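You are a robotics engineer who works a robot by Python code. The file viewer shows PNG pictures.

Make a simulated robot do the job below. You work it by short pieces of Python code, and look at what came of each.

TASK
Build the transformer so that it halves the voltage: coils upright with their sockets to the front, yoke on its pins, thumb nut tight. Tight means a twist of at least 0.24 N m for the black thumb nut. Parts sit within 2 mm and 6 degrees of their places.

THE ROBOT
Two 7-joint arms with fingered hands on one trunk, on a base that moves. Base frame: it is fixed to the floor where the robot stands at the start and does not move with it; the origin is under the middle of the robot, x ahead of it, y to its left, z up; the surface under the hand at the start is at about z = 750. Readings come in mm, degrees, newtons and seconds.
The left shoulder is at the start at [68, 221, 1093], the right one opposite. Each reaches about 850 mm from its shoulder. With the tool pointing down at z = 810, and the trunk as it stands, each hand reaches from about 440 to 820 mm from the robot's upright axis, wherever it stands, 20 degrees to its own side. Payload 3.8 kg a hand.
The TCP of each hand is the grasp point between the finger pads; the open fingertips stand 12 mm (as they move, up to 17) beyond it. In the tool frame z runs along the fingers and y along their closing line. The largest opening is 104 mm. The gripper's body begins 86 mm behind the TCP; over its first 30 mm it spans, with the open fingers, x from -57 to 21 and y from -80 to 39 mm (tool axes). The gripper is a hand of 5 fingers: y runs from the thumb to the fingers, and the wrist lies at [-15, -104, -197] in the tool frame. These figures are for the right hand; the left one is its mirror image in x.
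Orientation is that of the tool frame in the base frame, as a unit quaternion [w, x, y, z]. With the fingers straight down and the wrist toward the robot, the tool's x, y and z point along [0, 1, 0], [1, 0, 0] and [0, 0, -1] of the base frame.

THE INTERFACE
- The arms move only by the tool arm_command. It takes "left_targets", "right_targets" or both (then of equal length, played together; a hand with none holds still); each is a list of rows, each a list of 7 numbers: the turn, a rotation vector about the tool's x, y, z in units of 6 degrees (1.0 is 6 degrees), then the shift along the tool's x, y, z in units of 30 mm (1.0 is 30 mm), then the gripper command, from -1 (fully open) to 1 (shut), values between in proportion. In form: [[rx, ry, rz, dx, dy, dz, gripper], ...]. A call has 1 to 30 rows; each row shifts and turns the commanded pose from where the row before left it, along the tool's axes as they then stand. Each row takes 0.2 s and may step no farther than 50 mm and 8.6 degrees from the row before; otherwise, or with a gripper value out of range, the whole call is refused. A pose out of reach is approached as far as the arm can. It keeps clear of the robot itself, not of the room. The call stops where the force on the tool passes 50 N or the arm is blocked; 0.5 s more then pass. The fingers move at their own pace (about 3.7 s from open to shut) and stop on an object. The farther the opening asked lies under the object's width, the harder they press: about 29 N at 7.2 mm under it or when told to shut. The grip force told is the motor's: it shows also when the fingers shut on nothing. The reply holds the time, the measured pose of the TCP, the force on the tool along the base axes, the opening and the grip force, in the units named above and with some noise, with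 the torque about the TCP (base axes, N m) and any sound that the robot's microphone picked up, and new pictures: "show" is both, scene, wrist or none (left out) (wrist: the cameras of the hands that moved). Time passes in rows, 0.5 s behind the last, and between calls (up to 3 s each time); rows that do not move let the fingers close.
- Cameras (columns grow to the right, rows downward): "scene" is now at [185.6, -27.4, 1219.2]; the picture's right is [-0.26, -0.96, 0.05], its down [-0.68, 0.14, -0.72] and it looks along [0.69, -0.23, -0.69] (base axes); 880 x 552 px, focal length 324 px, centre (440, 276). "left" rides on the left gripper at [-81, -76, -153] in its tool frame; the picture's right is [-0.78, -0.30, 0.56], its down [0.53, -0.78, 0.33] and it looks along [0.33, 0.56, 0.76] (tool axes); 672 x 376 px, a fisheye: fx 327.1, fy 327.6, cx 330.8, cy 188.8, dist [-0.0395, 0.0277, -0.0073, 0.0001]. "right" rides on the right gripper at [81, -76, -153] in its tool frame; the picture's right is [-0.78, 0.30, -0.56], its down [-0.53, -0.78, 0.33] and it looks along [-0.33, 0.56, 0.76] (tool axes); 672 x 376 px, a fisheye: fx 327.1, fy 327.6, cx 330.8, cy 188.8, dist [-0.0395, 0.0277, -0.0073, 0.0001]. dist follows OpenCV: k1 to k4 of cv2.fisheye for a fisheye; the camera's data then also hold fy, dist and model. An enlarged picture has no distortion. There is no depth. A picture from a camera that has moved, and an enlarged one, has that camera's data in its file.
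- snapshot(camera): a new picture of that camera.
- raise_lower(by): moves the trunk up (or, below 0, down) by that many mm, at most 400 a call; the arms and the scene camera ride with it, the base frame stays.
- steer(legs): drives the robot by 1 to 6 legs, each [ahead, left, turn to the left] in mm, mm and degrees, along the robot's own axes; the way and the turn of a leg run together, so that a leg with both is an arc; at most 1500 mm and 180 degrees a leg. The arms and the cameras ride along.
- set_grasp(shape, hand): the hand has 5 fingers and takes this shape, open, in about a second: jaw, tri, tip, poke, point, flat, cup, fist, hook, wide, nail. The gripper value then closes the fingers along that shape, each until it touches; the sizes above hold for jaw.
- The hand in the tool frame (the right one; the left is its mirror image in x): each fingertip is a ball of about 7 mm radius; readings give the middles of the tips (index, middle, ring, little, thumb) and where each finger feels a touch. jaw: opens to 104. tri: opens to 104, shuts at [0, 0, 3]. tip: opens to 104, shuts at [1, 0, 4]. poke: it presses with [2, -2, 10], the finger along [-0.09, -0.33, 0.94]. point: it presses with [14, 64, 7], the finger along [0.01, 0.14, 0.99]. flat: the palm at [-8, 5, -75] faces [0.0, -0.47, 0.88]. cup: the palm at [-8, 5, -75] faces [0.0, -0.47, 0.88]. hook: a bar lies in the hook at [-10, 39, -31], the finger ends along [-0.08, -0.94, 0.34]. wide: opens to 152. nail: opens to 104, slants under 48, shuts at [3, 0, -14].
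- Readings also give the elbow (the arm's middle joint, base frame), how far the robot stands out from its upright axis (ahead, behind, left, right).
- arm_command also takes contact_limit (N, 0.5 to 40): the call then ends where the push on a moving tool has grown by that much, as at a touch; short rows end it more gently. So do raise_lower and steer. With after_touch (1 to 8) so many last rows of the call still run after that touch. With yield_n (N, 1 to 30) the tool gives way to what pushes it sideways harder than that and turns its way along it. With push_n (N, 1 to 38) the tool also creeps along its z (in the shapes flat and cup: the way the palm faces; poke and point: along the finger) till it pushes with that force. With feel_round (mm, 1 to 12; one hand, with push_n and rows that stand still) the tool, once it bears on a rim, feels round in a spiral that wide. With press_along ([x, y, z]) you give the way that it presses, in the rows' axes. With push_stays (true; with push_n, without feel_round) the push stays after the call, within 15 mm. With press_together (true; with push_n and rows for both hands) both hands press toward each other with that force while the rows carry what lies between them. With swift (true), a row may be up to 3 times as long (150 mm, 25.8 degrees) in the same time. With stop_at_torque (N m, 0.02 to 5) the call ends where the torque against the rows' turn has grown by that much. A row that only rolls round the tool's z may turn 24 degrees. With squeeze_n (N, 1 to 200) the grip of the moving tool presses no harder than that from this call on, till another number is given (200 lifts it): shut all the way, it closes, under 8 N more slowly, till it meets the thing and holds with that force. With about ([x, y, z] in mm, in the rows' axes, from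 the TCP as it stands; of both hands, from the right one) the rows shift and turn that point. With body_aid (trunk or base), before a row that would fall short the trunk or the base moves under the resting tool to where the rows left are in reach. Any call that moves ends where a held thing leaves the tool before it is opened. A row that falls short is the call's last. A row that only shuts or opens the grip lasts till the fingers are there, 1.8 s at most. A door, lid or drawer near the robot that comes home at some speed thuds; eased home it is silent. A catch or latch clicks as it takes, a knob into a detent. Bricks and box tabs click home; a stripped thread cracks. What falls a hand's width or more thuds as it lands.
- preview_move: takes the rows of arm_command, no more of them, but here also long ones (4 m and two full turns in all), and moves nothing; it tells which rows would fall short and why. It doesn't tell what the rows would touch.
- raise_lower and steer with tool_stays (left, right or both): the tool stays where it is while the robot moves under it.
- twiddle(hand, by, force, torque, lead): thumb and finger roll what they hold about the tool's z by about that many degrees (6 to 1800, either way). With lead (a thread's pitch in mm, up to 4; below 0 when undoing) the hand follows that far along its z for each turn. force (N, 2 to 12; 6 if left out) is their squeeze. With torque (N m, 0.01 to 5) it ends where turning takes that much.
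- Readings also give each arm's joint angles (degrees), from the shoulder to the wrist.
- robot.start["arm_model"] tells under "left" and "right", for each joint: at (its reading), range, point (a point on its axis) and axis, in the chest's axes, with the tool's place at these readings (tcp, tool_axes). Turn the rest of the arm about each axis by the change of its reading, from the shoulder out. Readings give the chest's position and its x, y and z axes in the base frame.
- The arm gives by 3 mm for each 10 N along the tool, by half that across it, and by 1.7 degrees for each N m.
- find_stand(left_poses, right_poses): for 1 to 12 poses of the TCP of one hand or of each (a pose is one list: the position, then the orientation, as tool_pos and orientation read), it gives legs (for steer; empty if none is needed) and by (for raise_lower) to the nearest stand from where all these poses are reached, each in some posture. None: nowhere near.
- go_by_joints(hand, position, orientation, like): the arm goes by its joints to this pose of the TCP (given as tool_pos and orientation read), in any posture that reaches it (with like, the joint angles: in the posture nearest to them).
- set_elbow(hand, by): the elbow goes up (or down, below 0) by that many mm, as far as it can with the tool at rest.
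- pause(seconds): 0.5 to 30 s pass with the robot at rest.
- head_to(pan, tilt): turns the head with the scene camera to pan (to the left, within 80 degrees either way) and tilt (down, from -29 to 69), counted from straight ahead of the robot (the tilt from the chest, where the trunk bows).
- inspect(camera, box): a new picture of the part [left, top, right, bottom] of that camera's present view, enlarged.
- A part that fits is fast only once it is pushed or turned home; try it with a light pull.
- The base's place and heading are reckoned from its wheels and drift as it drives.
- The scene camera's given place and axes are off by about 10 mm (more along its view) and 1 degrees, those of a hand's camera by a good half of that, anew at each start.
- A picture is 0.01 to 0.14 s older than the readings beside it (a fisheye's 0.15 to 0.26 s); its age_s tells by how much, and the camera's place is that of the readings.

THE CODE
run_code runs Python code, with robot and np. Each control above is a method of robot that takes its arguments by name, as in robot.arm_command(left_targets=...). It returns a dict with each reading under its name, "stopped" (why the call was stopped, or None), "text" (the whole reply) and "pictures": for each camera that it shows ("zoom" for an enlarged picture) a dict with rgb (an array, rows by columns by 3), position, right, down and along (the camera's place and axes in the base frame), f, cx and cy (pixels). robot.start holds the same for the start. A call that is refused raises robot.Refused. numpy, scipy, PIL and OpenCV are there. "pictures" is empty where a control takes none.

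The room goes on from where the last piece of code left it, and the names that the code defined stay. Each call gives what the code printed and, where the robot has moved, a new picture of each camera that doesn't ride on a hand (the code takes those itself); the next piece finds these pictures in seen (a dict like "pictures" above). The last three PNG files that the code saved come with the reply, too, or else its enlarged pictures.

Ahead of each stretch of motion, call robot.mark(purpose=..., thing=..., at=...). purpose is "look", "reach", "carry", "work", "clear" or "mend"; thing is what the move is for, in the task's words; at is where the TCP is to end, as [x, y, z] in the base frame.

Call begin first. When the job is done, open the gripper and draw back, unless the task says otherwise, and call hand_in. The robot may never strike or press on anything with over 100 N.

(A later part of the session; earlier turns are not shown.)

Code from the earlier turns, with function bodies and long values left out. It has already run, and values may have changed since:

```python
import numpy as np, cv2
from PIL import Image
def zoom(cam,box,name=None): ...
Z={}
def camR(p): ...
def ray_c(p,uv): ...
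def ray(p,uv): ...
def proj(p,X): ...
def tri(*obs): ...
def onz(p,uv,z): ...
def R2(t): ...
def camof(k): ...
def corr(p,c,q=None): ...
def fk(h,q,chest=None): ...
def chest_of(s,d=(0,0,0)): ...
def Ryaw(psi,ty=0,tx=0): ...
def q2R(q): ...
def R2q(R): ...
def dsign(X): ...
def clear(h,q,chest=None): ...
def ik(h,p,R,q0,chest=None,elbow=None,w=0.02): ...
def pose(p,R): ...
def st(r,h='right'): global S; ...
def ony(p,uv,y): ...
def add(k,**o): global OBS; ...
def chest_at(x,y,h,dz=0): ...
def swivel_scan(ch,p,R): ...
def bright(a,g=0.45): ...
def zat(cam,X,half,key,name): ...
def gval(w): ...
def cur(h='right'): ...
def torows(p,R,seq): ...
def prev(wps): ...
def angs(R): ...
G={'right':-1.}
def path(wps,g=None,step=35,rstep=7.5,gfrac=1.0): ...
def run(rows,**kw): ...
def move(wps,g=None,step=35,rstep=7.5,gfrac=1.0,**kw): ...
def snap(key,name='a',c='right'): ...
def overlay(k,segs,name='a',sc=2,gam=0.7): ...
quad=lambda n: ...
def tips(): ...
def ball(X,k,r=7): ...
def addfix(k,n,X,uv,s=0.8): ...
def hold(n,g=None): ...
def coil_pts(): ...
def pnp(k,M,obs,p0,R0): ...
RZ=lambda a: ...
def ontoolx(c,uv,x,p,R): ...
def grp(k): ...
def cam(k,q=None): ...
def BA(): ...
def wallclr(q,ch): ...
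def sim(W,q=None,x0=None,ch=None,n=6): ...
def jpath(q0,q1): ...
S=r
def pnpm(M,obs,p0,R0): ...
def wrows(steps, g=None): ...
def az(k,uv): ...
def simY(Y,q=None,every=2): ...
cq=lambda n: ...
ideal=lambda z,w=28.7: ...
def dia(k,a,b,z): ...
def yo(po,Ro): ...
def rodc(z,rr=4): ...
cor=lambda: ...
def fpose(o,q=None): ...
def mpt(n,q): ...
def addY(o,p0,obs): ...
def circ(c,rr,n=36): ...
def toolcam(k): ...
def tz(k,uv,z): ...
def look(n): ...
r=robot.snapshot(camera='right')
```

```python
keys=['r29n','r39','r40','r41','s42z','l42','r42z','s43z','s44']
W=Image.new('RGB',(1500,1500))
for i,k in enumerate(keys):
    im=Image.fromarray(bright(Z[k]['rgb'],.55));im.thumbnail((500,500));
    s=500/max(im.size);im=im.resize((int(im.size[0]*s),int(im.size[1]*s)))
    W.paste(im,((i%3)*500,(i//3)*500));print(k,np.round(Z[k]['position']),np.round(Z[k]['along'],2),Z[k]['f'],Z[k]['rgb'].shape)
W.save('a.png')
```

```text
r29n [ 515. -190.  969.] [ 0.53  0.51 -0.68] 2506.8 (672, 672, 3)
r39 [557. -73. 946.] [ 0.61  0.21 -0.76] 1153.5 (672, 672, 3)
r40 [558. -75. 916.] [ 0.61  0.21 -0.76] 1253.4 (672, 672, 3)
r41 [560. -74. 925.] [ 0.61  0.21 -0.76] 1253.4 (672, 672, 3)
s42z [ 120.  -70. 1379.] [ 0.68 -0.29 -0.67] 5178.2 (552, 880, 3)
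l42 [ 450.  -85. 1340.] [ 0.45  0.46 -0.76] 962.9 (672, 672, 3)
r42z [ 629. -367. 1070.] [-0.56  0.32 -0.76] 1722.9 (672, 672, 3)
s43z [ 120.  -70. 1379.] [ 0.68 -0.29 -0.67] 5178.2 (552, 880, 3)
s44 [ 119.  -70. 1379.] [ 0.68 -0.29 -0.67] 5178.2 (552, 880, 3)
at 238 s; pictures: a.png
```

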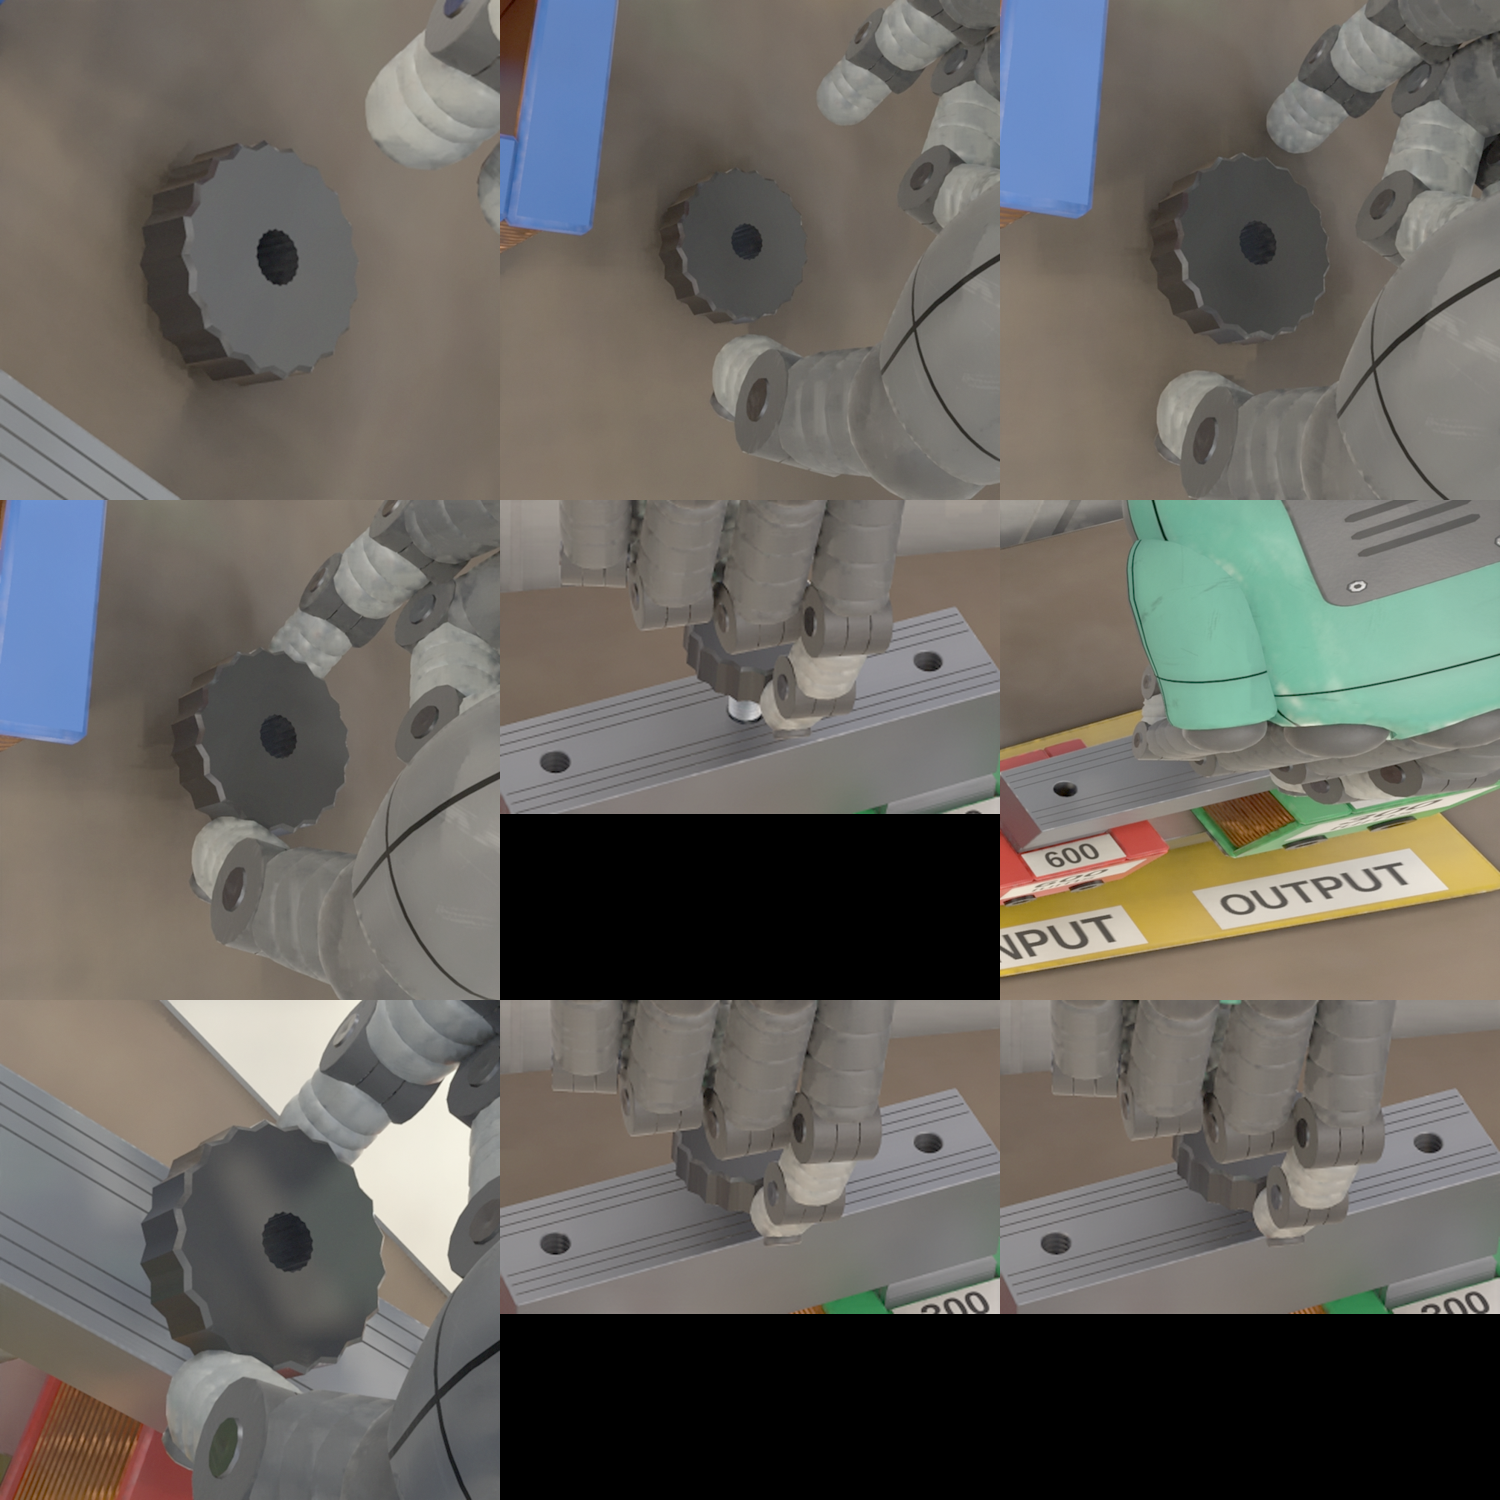

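```python
X=np.array([680,-33,756.])
out=[]
for k,p in Z.items():
    try:
        u,v=proj(p,X);H,Wd=p['rgb'].shape[:2]
        d=X-np.array(p['position']);el=np.degrees(np.arctan2(-d[2],np.hypot(d[0],d[1])))
        if 0<u<Wd and 0<v<H and d@np.array(p['along'])>0: out.append((round(el,1),k,round(u),round(v),round(p['f']/np.linalg.norm(d),2)))
    except Exception as e: print(k,e)
for o in sorted(out):print(o)
```

```text
(np.float64(18.6), 'r_19', 148, 194, np.float64(0.52))
(np.float64(23.0), 'r_21', 421, 61, np.float64(0.52))
(np.float64(32.8), 'r30', 476, 150, np.float64(3.03))
(np.float64(33.8), 'r31', 448, 166, np.float64(3.01))
(np.float64(33.8), 'r32', 448, 166, np.float64(3.01))
(np.float64(37.3), 'r46', 662, 186, np.float64(1.61))
(np.float64(37.3), 'rz1', 662, 186, np.float64(1.61))
(np.float64(37.8), 'r7', 159, 301, np.float64(0.51))
(np.float64(43.0), 'r29', 500, 156, np.float64(2.66))
(np.float64(43.0), 'r29n', 466, 186, np.float64(8.03))
(np.float64(43.0), 'r_29', 330, 192, np.float64(1.05))
(np.float64(43.1), 's_0', 367, 276, np.float64(0.48))
(np.float64(45.5), 'r_blue', 407, 274, np.float64(1.18))
(np.float64(49.2), 's_2', 543, 139, np.float64(0.85))
(np.float64(51.2), 'r40', 318, 114, np.float64(6.1))
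(np.float64(53.1), 'r41', 300, 139, np.float64(5.92))
(np.float64(55.7), 'r39', 311, 148, np.float64(5.01))
(np.float64(56.5), 'l_blue', 108, 285, np.float64(2.14))
(np.float64(56.5), 'l_sign', 207, 68, np.float64(1.01))
(np.float64(56.6), 'r_1', 120, 104, np.float64(0.39))
(np.float64(62.0), 'r_2', 153, 139, np.float64(0.41))
(np.float64(62.1), 'r_3', 153, 139, np.float64(0.41))
(np.float64(66.5), 'l1_core', 35, 313, np.float64(0.86))
(np.float64(66.5), 'l_1', 422, 224, np.float64(0.45))
(np.float64(68.0), 'l_33', 469, 192, np.float64(0.52))
(np.float64(70.6), 'l_2', 477, 205, np.float64(0.46))
at 238 s; pictures: none, as the robot has not moved
```

```python
W=Image.new('RGB',(1400,1400))
for i,(k,u,v,h) in enumerate([('r_19',148,194,20),('r_21',421,61,20),('r30',476,150,100),('r31',448,166,100)]):
    im=Image.fromarray(bright(Z[k]['rgb'],.5)).crop((u-h,v-h,u+h,v+h)).resize((700,700),Image.BICUBIC)
    W.paste(im,((i%2)*700,(i//2)*700))
W.save('a.png')
```

```text
at 238 s; pictures: a.png
```

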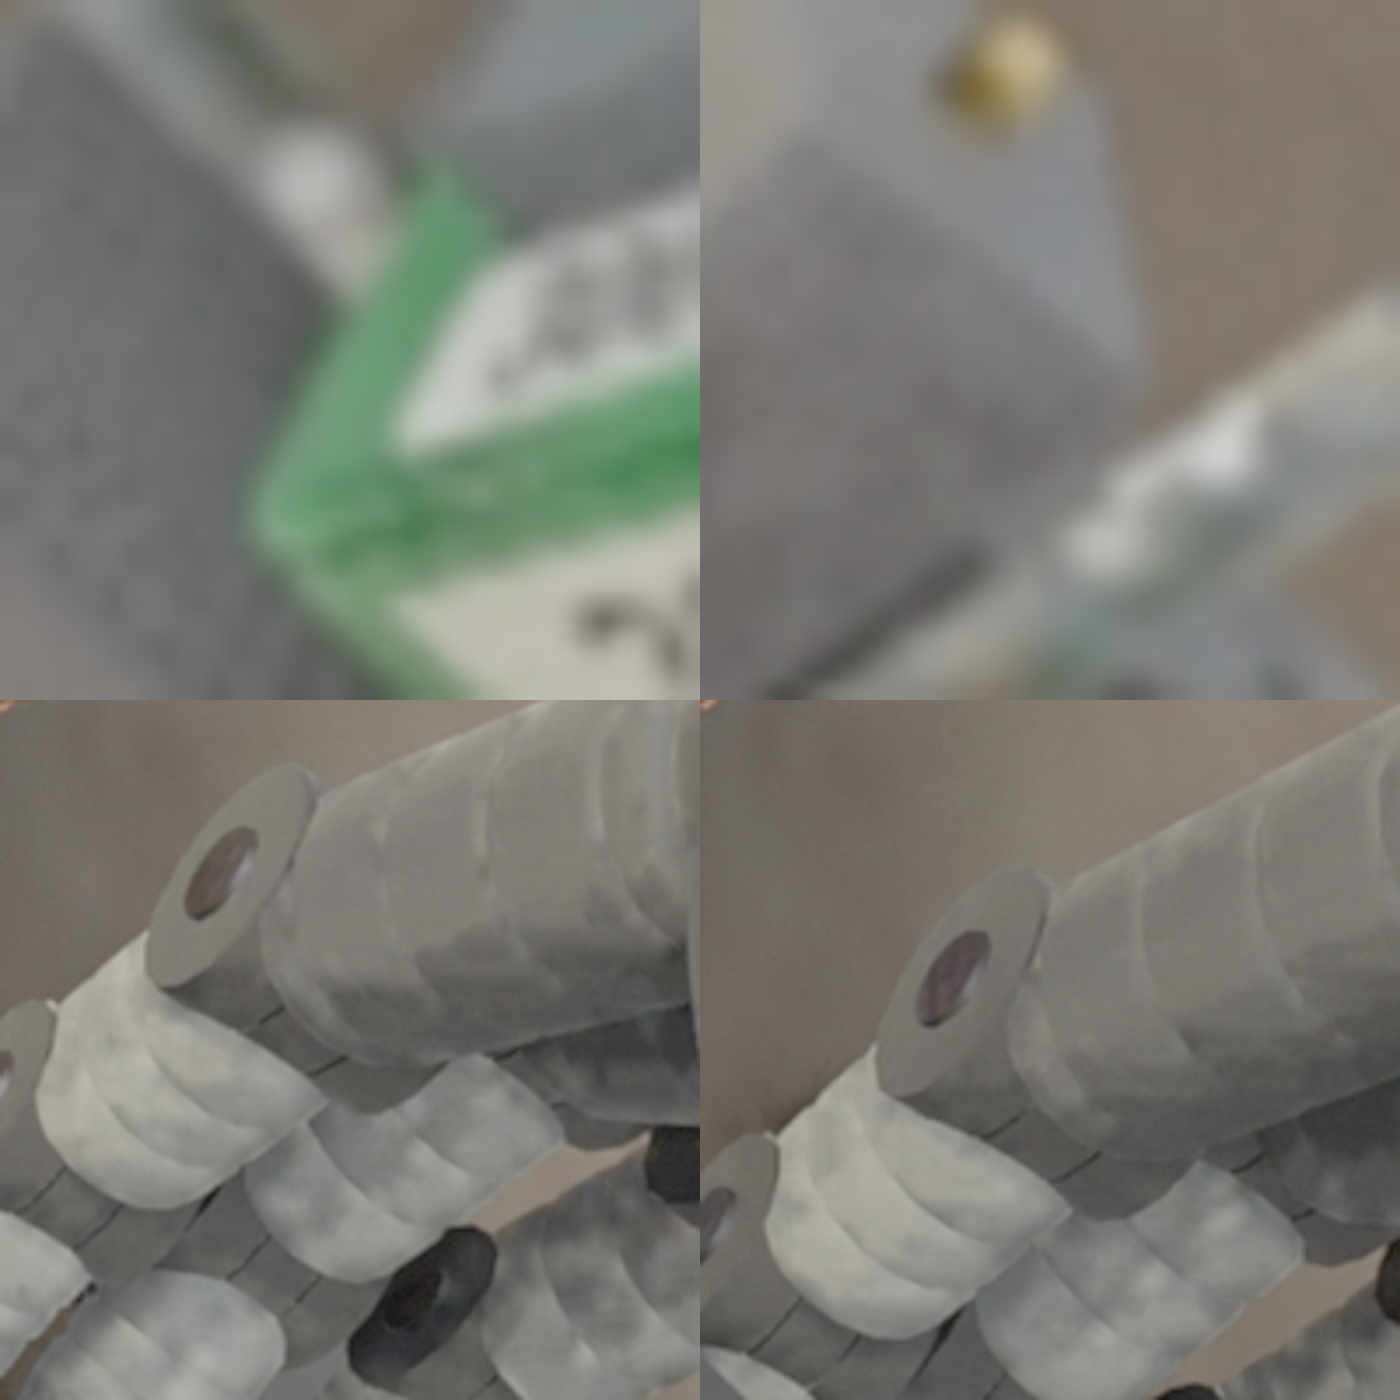

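```python
robot.mark(purpose='work',thing='thumb nut',at=[549.4,-285.7,904.6])
rows=wrows([(0,0,1.2)],g=1.0)+hold(2,1.0)
r=run(rows,squeeze_n=20)
for k in ('right_tool_pos','right_mean force','right_contact_force','right_moment','right_gripper_width','right_finger_force','right_fingertips'):print(k,r.get(k))
print([l for l in r['text'].split('\n') if 'touch' in l or 'sound' in l])
look('z3')
```

```text
t 239.3 stop None | pos [549.8, -286.3, 903.8] yaw 110.9 z [-0. -0. -1.] F [2.0, 0.0, -0.1] M [0.01, 0.04, 0.01] w 32.4 19.9
  q [92.1, 61.3, -115.9, 67.2, -40.4, 72.4, 72.5] elbow [307.7, -445.2, 1233.7] chest [-4.5, -43.5, 1251.2] [0.968, 0.2461, -0.0501] base [12.7, -38.2, 14.5]
  clr {'up': 172, 'fore': 141, 'wr': 173, 'hand': 140, 'cam': 128, 'fing': 165, 'th': 189}
  * left_mean force [0.14, -0.12, 0.35]
  * right_mean force [0.48, -0.26, 0.35]
  * right_touch [[1.5, 16.1, 3.9], None, None, None, [1.5, -19.1, 3.1]]
  * right joints allow a turn about the tool's z of [60.0, -270.0]
  * stops so far 2
right_tool_pos [549.8, -286.3, 903.8]
right_mean force [0.48, -0.26, 0.35]
right_contact_force [2.0, 0.0, -0.1]
right_moment [0.01, 0.04, 0.01]
right_gripper_width 32.4
right_finger_force 19.9
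right_fingertips [[1.8, 20.7, 4.3], [-9.6, -4.2, -50.8], [-24.7, -7.2, -58.6], [-36.6, -7.9, -64.4], [-1.2, -23.5, 2.8]]
['right_touch: [[1.5, 16.1, 3.9], -, -, -, [1.5, -19.1, 3.1]]']
at 239 s; pictures: scene, a.png, b.png
```

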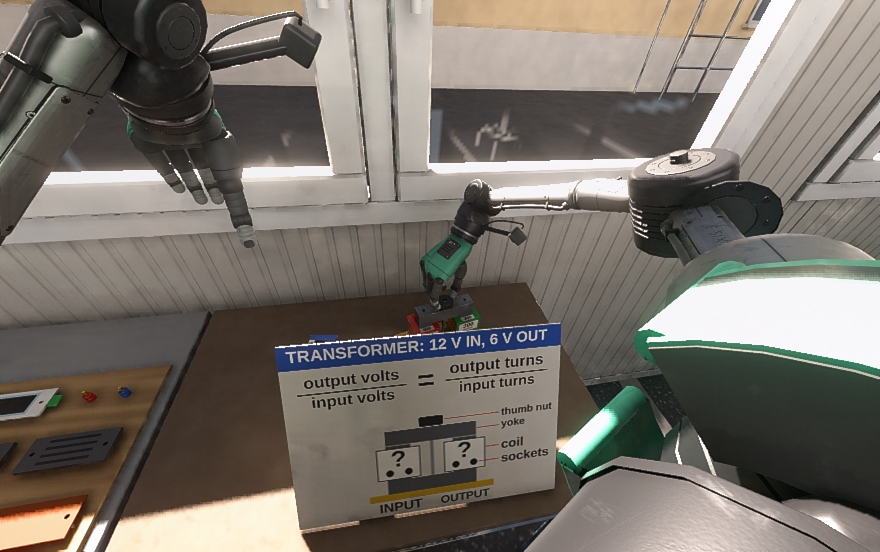

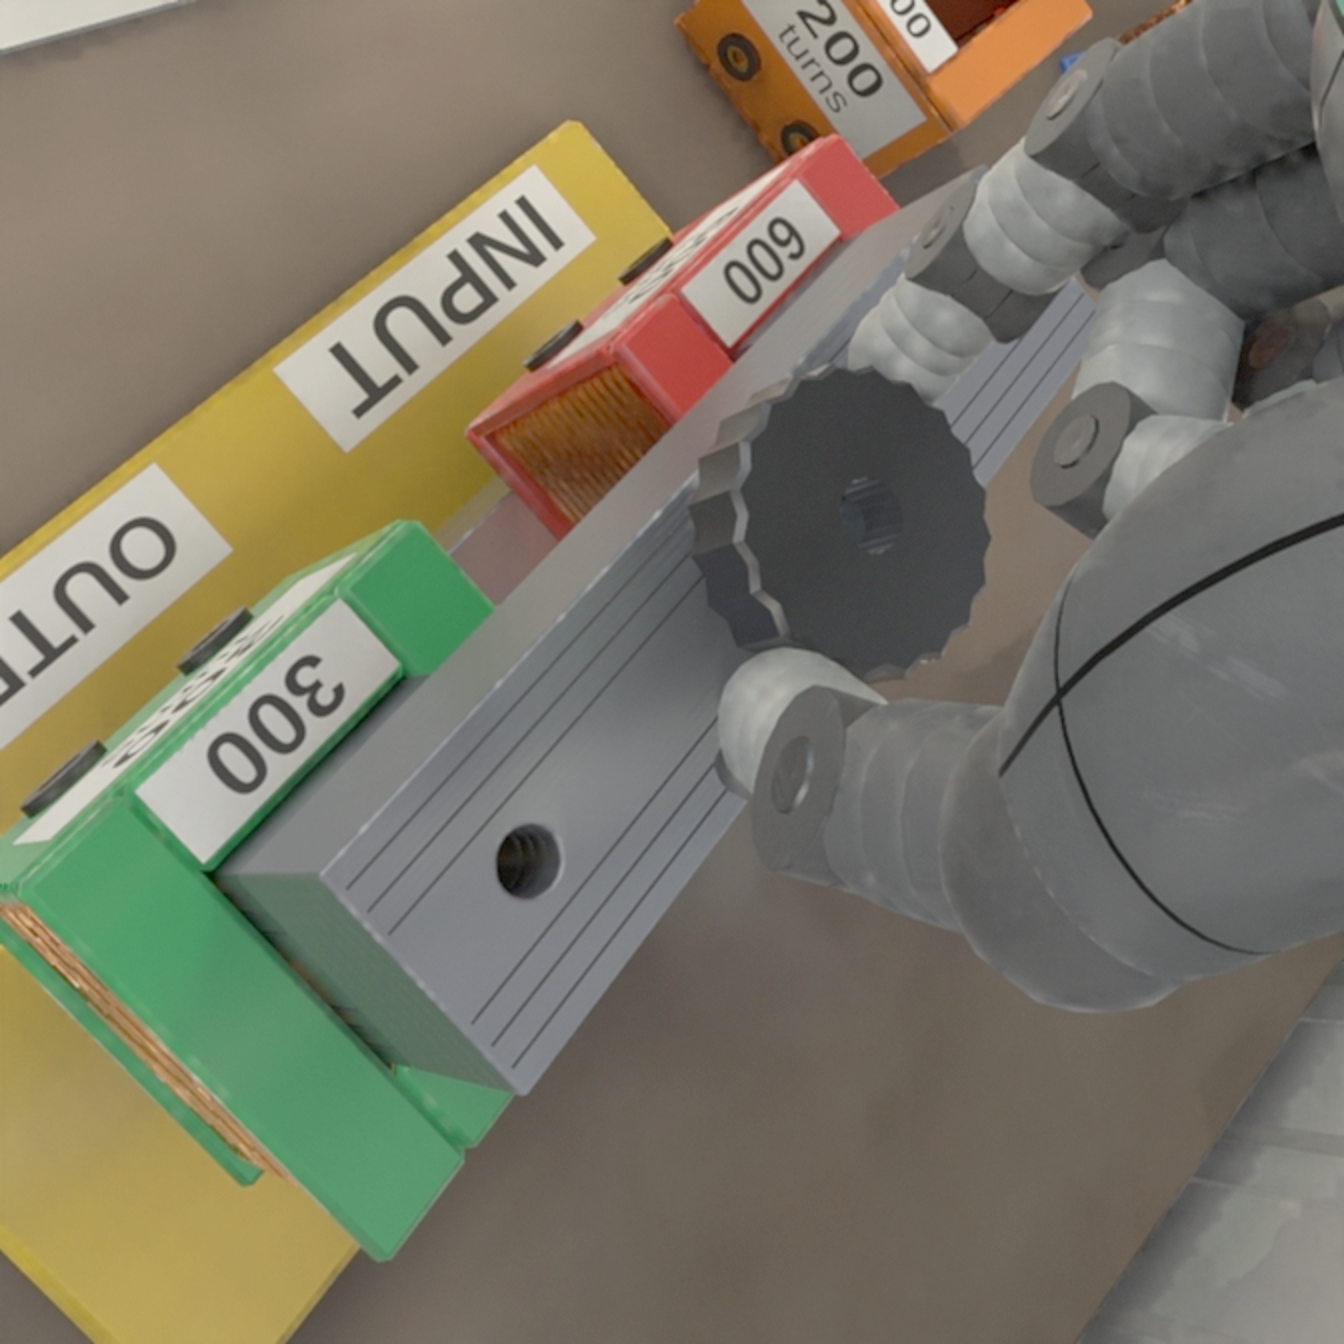

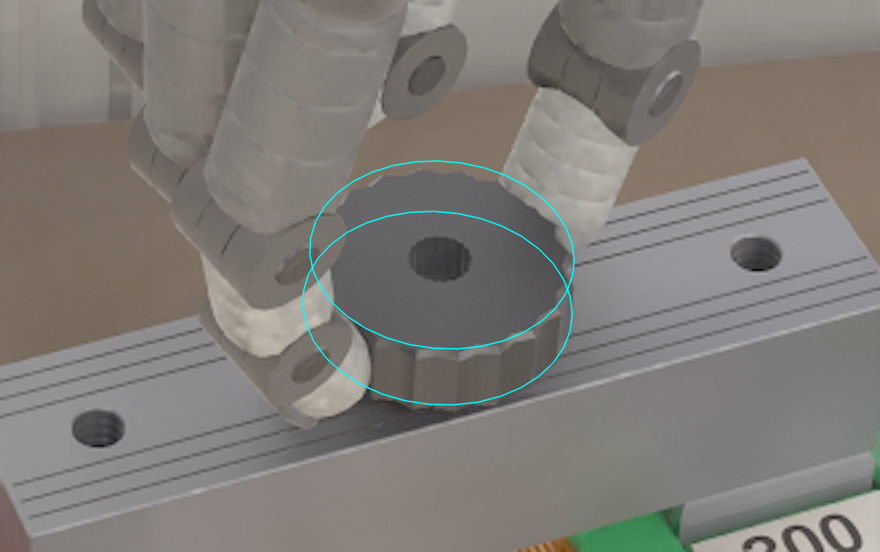

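```python
rows=[[0,0,1.5/6,0,0,0,1.0]]*28
r=run(rows,stop_at_torque=0.31,about=[1.5,-1.5,0])
print([l for l in r['text'].split('\n') if l.startswith('right') or 'sound' in l or 'stop' in l])
look('z4')
```

```text
t 244.3 stop stopped in row 15 (right hand): the torque grew by the amount asked; the commanded pose is now the measured one | pos [549.3, -287.2, 904.5] yaw 91.6 z [-0.01  0.   -1.  ] F [0.0, -0.2, -0.7] M [-0.02, 0.04, 0.29] w 28.0 19.6
  q [93.5, 68.9, -116.3, 77.1, -41.8, 59.0, 89.1] elbow [279.0, -469.2, 1236.8] chest [-4.9, -43.4, 1251.2] [0.968, 0.2459, -0.0498] base [12.7, -38.2, 14.5]
  clr {'up': 189, 'fore': 132, 'wr': 159, 'hand': 148, 'cam': 95, 'fing': 179, 'th': 175}
  * right_touch [[0.4, 15.9, 3.3], None, None, None, [-0.8, -17.6, 1.0]]
  * right joints allow a turn about the tool's z of [40.0, -290.0]
  * stops so far 2
  * stopped in row 15 (right hand) the torque grew by the amount asked; the commanded pose is now the measured one
['right_tool_pos: [549.3, -287.2, 904.5]', 'right_orientation: [-0.003, -0.014, 1.0, 0.002]', 'right_contact_force: [0.0, -0.2, -0.7]', 'right_moment: [-0.02, 0.04, 0.29]', 'right_gripper_width: 28.0', 'right_finger_force: 19.6', 'right_shape: tip', 'right_fingertips: [[0.5, 20.2, 3.7], [-9.1, -2.1, -59.2], [-25.2, -4.1, -66.4], [-36.5, -6.4, -70.2], [-2.1, -23.1, 2.0]]', 'right_touch: [[0.4, 15.9, 3.3], -, -, -, [-0.8, -17.6, 1.0]]', 'right_joint angles: [93.5, 68.9, -116.3, 77.1, -41.8, 59.0, 89.1]', 'right_elbow: [279.0, -469.2, 1236.8]', "right joints allow a turn about the tool's z of: [40.0, -290.0]", 'stops so far: 2', 'stopped in row 15 (right hand): the torque grew by the amount asked; the commanded pose is now the measured one']
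at 244 s; pictures: scene, a.png, b.png
```

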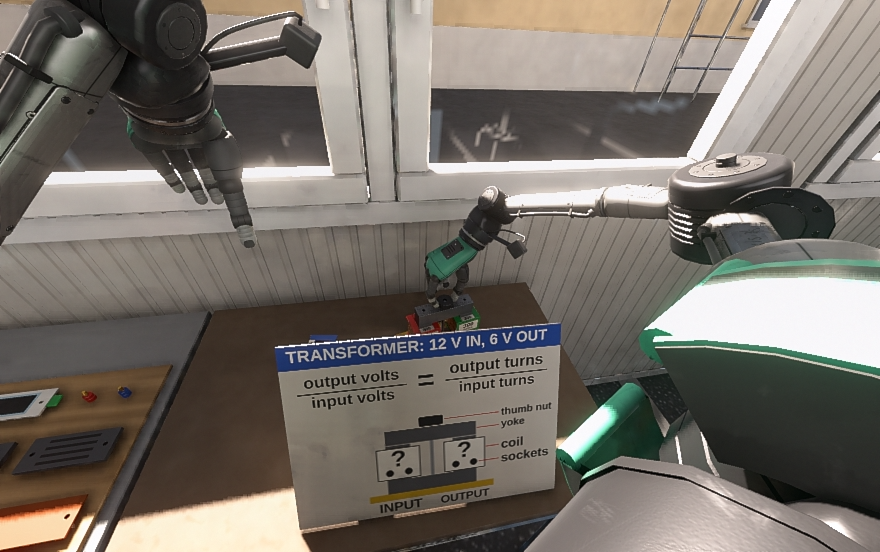

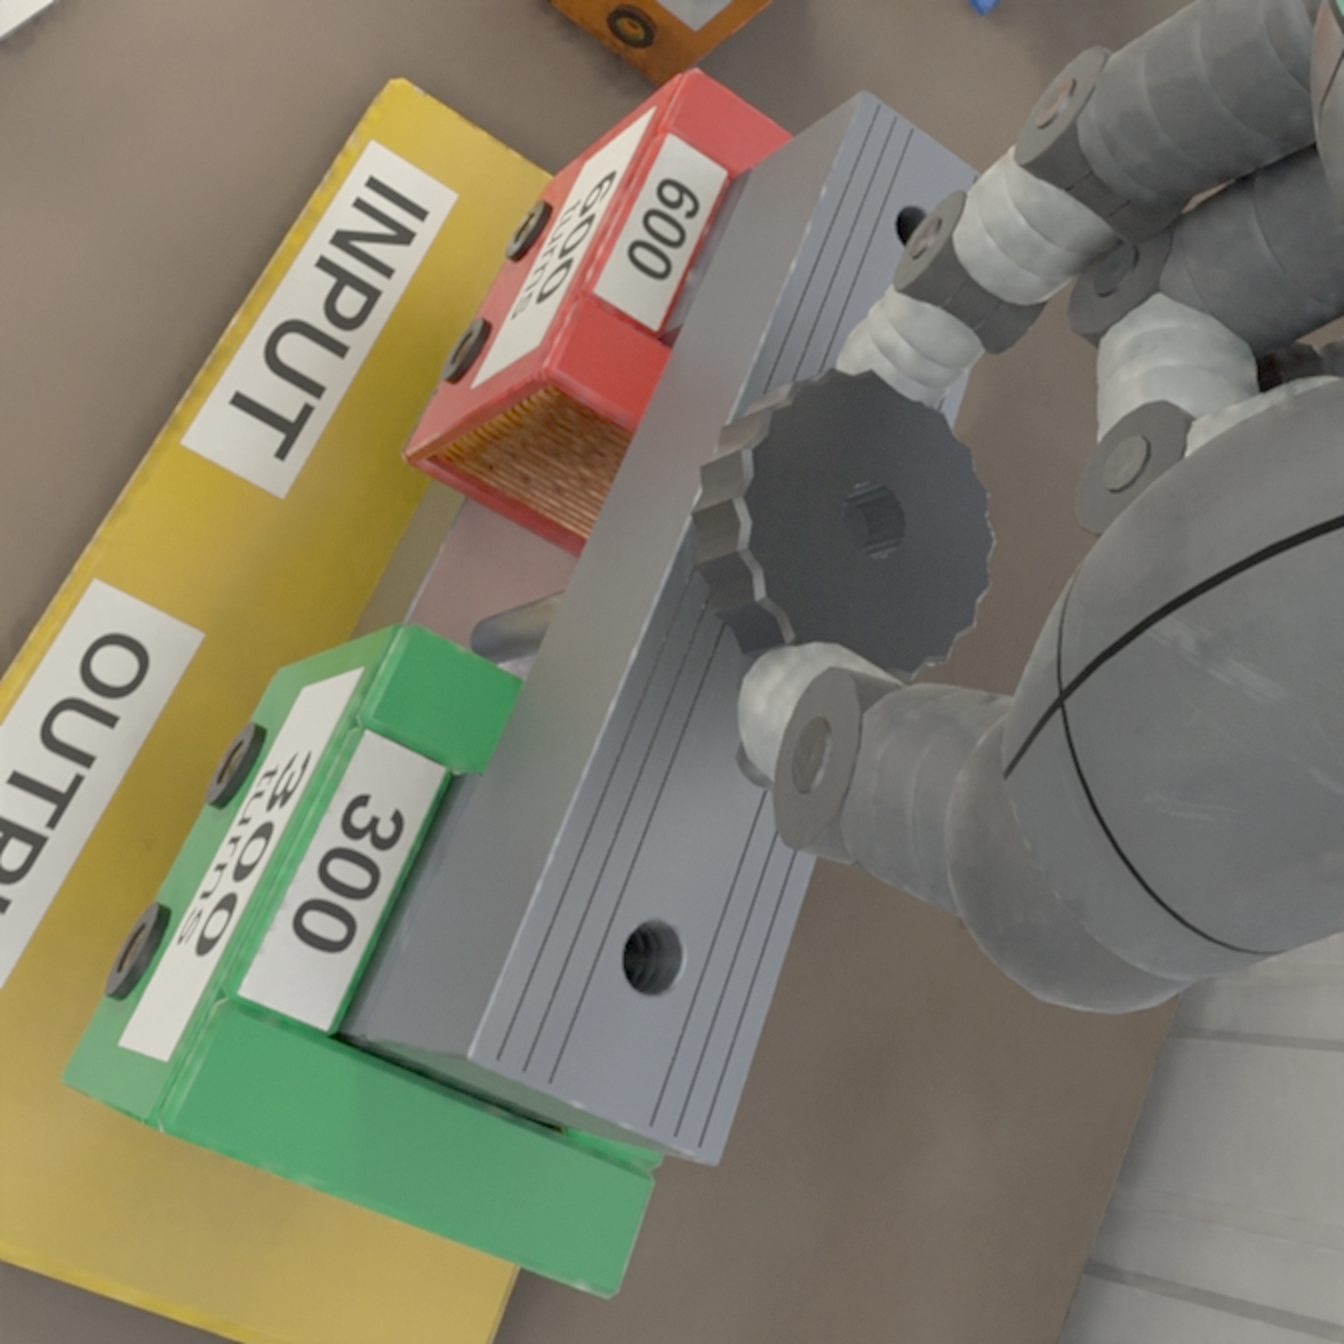

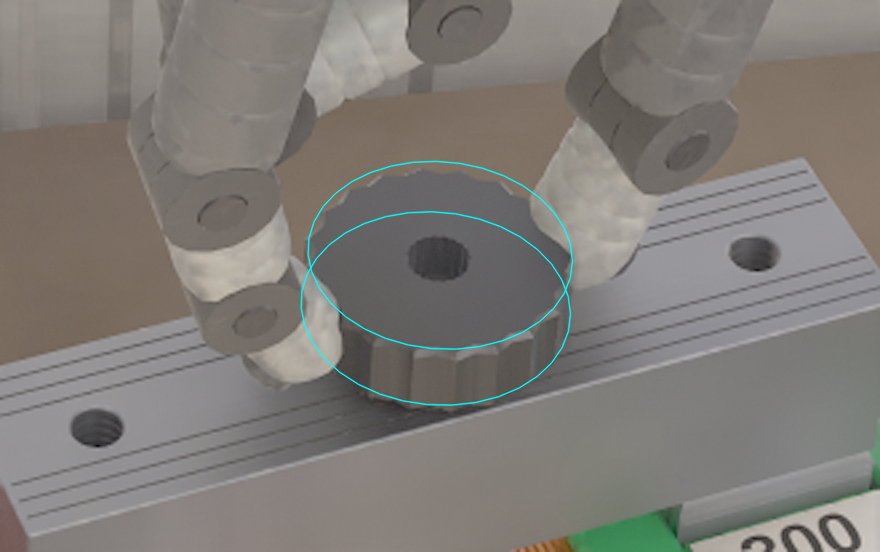

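```python
ms=[]
for i in range(3):
    r=robot.pause(seconds=0.5);ms.append(r['right_moment']);print(r['time'],r['right_moment'],r.get('right_mean force'),r['right_tool_pos'],r['right_gripper_width'])
print(np.mean(ms,0));st(r)
print([l for l in r['text'].split('\n') if 'mean' in l])
```

```text
244.8 [-0.02, 0.04, 0.3] [0.77, -0.19, 0.06] [549.4, -287.2, 904.5] 28.0
245.3 [0.0, -0.01, 0.33] [1.14, -0.03, 0.09] [549.4, -287.2, 904.5] 28.0
245.8 [0.04, -0.02, 0.34] [0.91, -0.25, 0.43] [549.3, -287.2, 904.5] 28.1
[0.01 0.   0.32]
t 245.8 stop None | pos [549.3, -287.2, 904.5] yaw 91.6 z [-0.01  0.   -1.  ] F [0.4, -0.9, 0.3] M [0.04, -0.02, 0.34] w 28.1 19.8
  q [93.5, 68.9, -116.3, 77.0, -41.8, 59.1, 89.1] elbow [280.6, -470.0, 1236.5] chest [-4.9, -43.5, 1251.2] [0.968, 0.246, -0.0499] base [12.7, -38.2, 14.5]
  clr {'up': 189, 'fore': 132, 'wr': 160, 'hand': 149, 'cam': 95, 'fing': 179, 'th': 175}
  * left_mean force [-0.01, 0.15, -0.27]
  * right_mean force [0.91, -0.25, 0.43]
  * right_touch [[1.0, 15.7, 4.1], None, None, None, [0.3, -18.2, 3.1]]
  * stops so far 2
['left_mean force: [-0.01, 0.15, -0.27]', 'right_mean force: [0.91, -0.25, 0.43]']
at 246 s; pictures: scene
```

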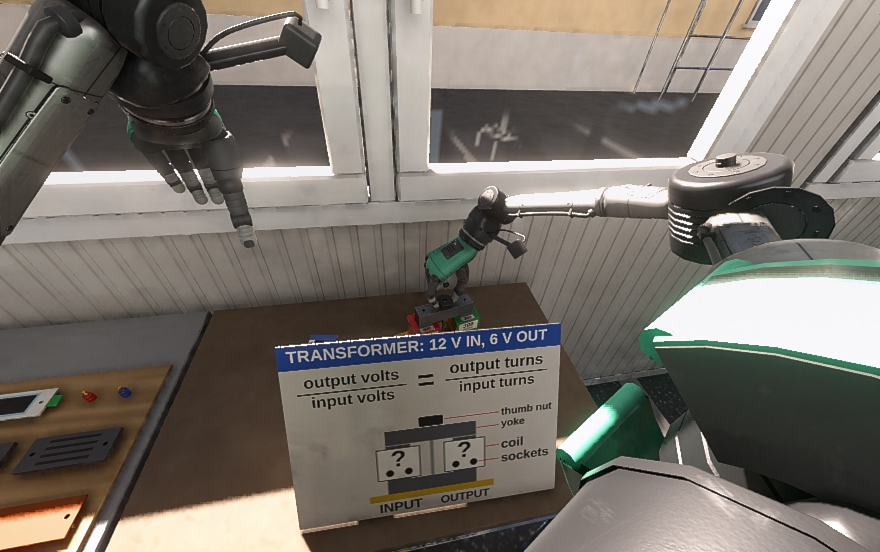

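```python
print(Z['r_19']['position'],Z['r_21']['position'])
p=seen['scene']
for uv in [(585,385),(640,374),(620,465)]:
    try: print(uv,onz(p,*uv,0))
    except Exception as e: 
        try: print(uv,onz(p,uv,0))
        except Exception as e2: print(e,e2)
```

```text
[ 397.4 -554.   955. ] [ 384.9 -525.9  999.7]
(585, 385) [  576.28 -1027.13     0.  ]
(640, 374) [  527.05 -1319.84     0.  ]
(620, 465) [ 251.89 -924.75    0.  ]
at 246 s; pictures: none, as the robot has not moved
```

```python
Wo=[((549,-290,940),91.6),((550,-360,985),91.6),((550,-450,1000),88)]
sim(Wo);prev(Wo)
```

```text
((549, -290, 940), 91.6) [  98.   72. -116.   80.  -45.   62.   93.] err 0.0 elb [ 269. -479. 1247.] sign 97 cam wall 123
((550, -360, 985), 91.6) [ 103.   77. -114.   74.  -46.   74.   89.] err 0.0 elb [ 248. -494. 1254.] sign 117 cam wall 110
((550, -450, 1000), 88) [ 103.   78. -114.   60.  -44.   83.   81.] err 0.0 elb [ 242. -498. 1253.] sign 157 fing wall 99
every row is in reach
right fingertips at the last pose, as now bent (base frame): [[548.0, -429.0, 997.0], [557.0, -451.0, 1060.0], [573.0, -454.0, 1067.0], [585.0, -456.0, 1071.0], [548.0, -472.0, 998.0]]
at 246 s; pictures: scene
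```

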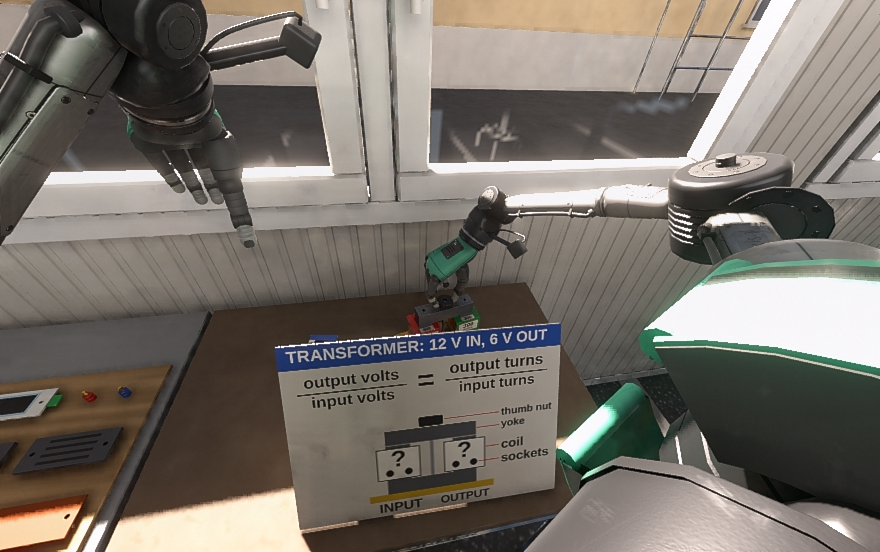

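```python
print(Ryaw(90,30,0).round(2))
sg=1 if Ryaw(90,30,0)[1,2]>0 else -1
Wo=[((549,-290,938),91.6,0),((540,-380,965),88,sg*12),((515,-500,945),80,sg*30)]
sim(Wo);prev(Wo)
R=Ryaw(80,sg*30,0);c=np.array(Wo[-1][0])+R@[81,-76,-153];d=np.array([550,-287.5,892])-c;print(c,np.degrees(np.arctan2(-d[2],np.hypot(*d[:2]))),R.T@d/np.linalg.norm(d))
```

```text
[[-0.87  0.   -0.5 ]
 [ 0.    1.    0.  ]
 [ 0.5   0.   -0.87]]
((549, -290, 938), 91.6, 0) [  98.   71. -116.   80.  -45.   62.   93.] err 0.0 elb [ 269. -479. 1247.] sign 97 cam wall 123
((540, -380, 965), 88, 12) [  98.   70. -116.   60.  -39.   83.   90.] err 0.0 elb [ 276. -473. 1248.] sign 118 cam wall 82
((515, -500, 945), 80, 30) [  79.   54. -115.   11.  -30.  108.   80.] err 21.1 elb [ 320. -417. 1190.] sign 121 up wall 54
right hand would fall short: row 3 (row 3: the arm is stretched; short by 41.0 mm and 7.0 degrees; the last pose is in reach with the trunk moved by -100.0 mm; with body_aid the robot looks for a place from which the rows are in reach)
right fingertips at the last pose, as now bent (base frame): [[514.0, -479.0, 943.0], [549.0, -507.0, 992.0], [566.0, -513.0, 990.0], [578.0, -517.0, 988.0], [508.0, -521.0, 943.0]]
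[ 508.06 -575.95 1118.  ] 37.78839949613777 [-0.29  0.79  0.54]
at 246 s; pictures: scene
```

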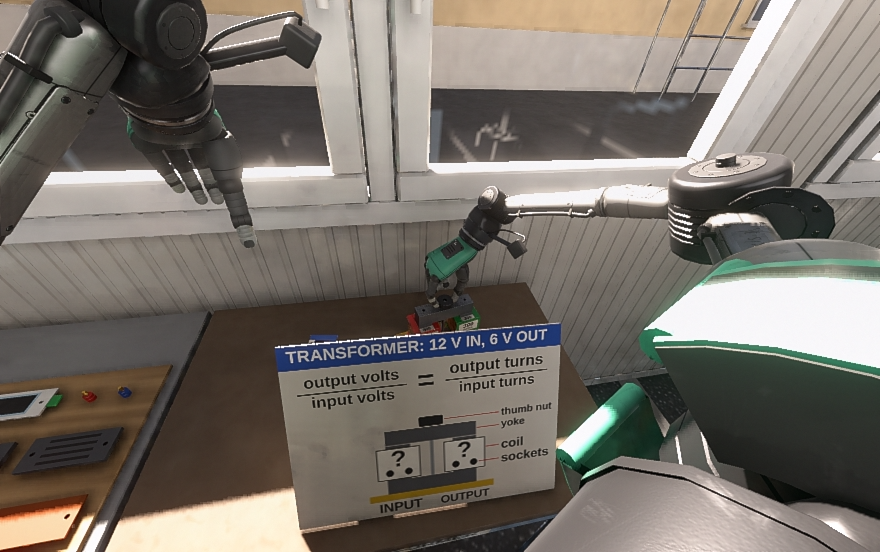

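```python
print(Ryaw(90,0,30).round(2))
sg=1 if Ryaw(90,0,30)[1,2]>0 else -1
Wo=[((549,-290,938),91.6,0,0),((535,-380,962),86,-4,sg*10),((500,-480,950),75,-12,sg*25)]
sim(Wo);prev(Wo)
R=Ryaw(*Wo[-1][1:]);c=np.array(Wo[-1][0])+R@[81,-76,-153];d=np.array([550,-287.5,892])-c;print(c,np.degrees(np.arctan2(-d[2],np.hypot(*d[:2]))),R.T@d/np.linalg.norm(d))
dt=R.T@d/np.linalg.norm(d);print('cam dir',dt@[-.78,.30,-.56],dt@[-.53,-.78,.33],dt@[-.33,.56,.76])
```

```text
[[-1.    0.   -0.  ]
 [ 0.    0.87 -0.5 ]
 [ 0.   -0.5  -0.87]]
((549, -290, 938), 91.6, 0, 0) [  98.   71. -116.   80.  -45.   62.   93.] err 0.0 elb [ 269. -479. 1247.] sign 97 cam wall 123
((535, -380, 962), 86, -4, -10) [  97.   84. -114.   75.  -34.   68.   78.] err 0.0 elb [ 215. -512. 1242.] sign 107 cam wall 126
((500, -480, 950), 75, -12, -25) [  91.   92. -120.   63.   -8.   75.   52.] err 0.0 elb [ 173. -528. 1234.] sign 117 hand wall 149
every row is in reach
right fingertips at the last pose, as now bent (base frame): [[502.0, -459.0, 955.0], [489.0, -504.0, 1004.0], [502.0, -512.0, 1013.0], [512.0, -519.0, 1018.0], [496.0, -498.0, 938.0]]
[ 367.51 -582.75 1037.38] 22.725809636575963 [-0.18  0.62  0.77]
cam dir -0.10377015427390462 -0.1340103251617492 0.9870098003954615
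at 246 s; pictures: scene
```

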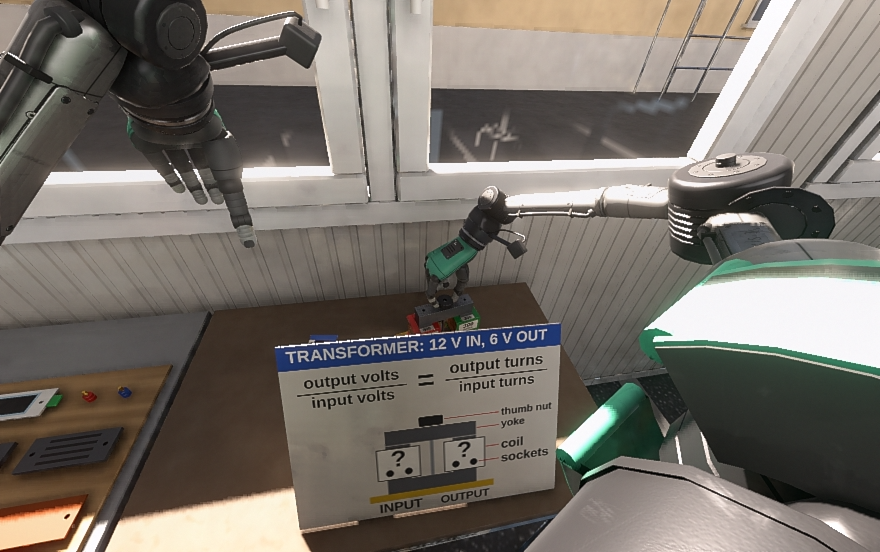

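```python
robot.mark(purpose='clear',thing='thumb nut',at=[500,-480,950])
G['right']=gval(48)
rows=hold(1,gval(48))+path(Wo,g=gval(95))[0]
print(len(rows))
r=run(rows)
print([l for l in r['text'].split('\n') if 'sound' in l])
zat('right',(550,-287.5,895),30,'rf1',None);Image.fromarray(bright(Z['rf1']['rgb'],.55)).resize((1100,1100),Image.BICUBIC).save('a.png')
zat('right',(550,-287.5,830),95,'rf2',None);Image.fromarray(bright(Z['rf2']['rgb'],.7)).resize((1344,1344),Image.BICUBIC).save('b.png')
zat('scene',(549,-288,860),45,'sf','c')
```

```text
10
t 249.2 stop None | pos [500.7, -479.8, 952.8] yaw 80.3 z [ 0.3   0.36 -0.88] F [-0.3, 0.7, -0.1] M [0.01, -0.01, -0.01] w 92.9 0.0
  q [86.6, 92.7, -115.6, 64.1, -7.6, 74.7, 52.0] elbow [173.0, -528.3, 1237.1] chest [-5.0, -43.5, 1251.2] [0.968, 0.246, -0.0498] base [12.7, -38.2, 14.5]
  clr {'up': 247, 'fore': 200, 'wr': 177, 'hand': 142, 'cam': 161, 'fing': 157, 'th': 185}
  * right joints allow a turn about the tool's z of [250.0, -260.0]
  * stops so far 2
[]
at 249 s; pictures: scene, a.png, b.png, c.png
```

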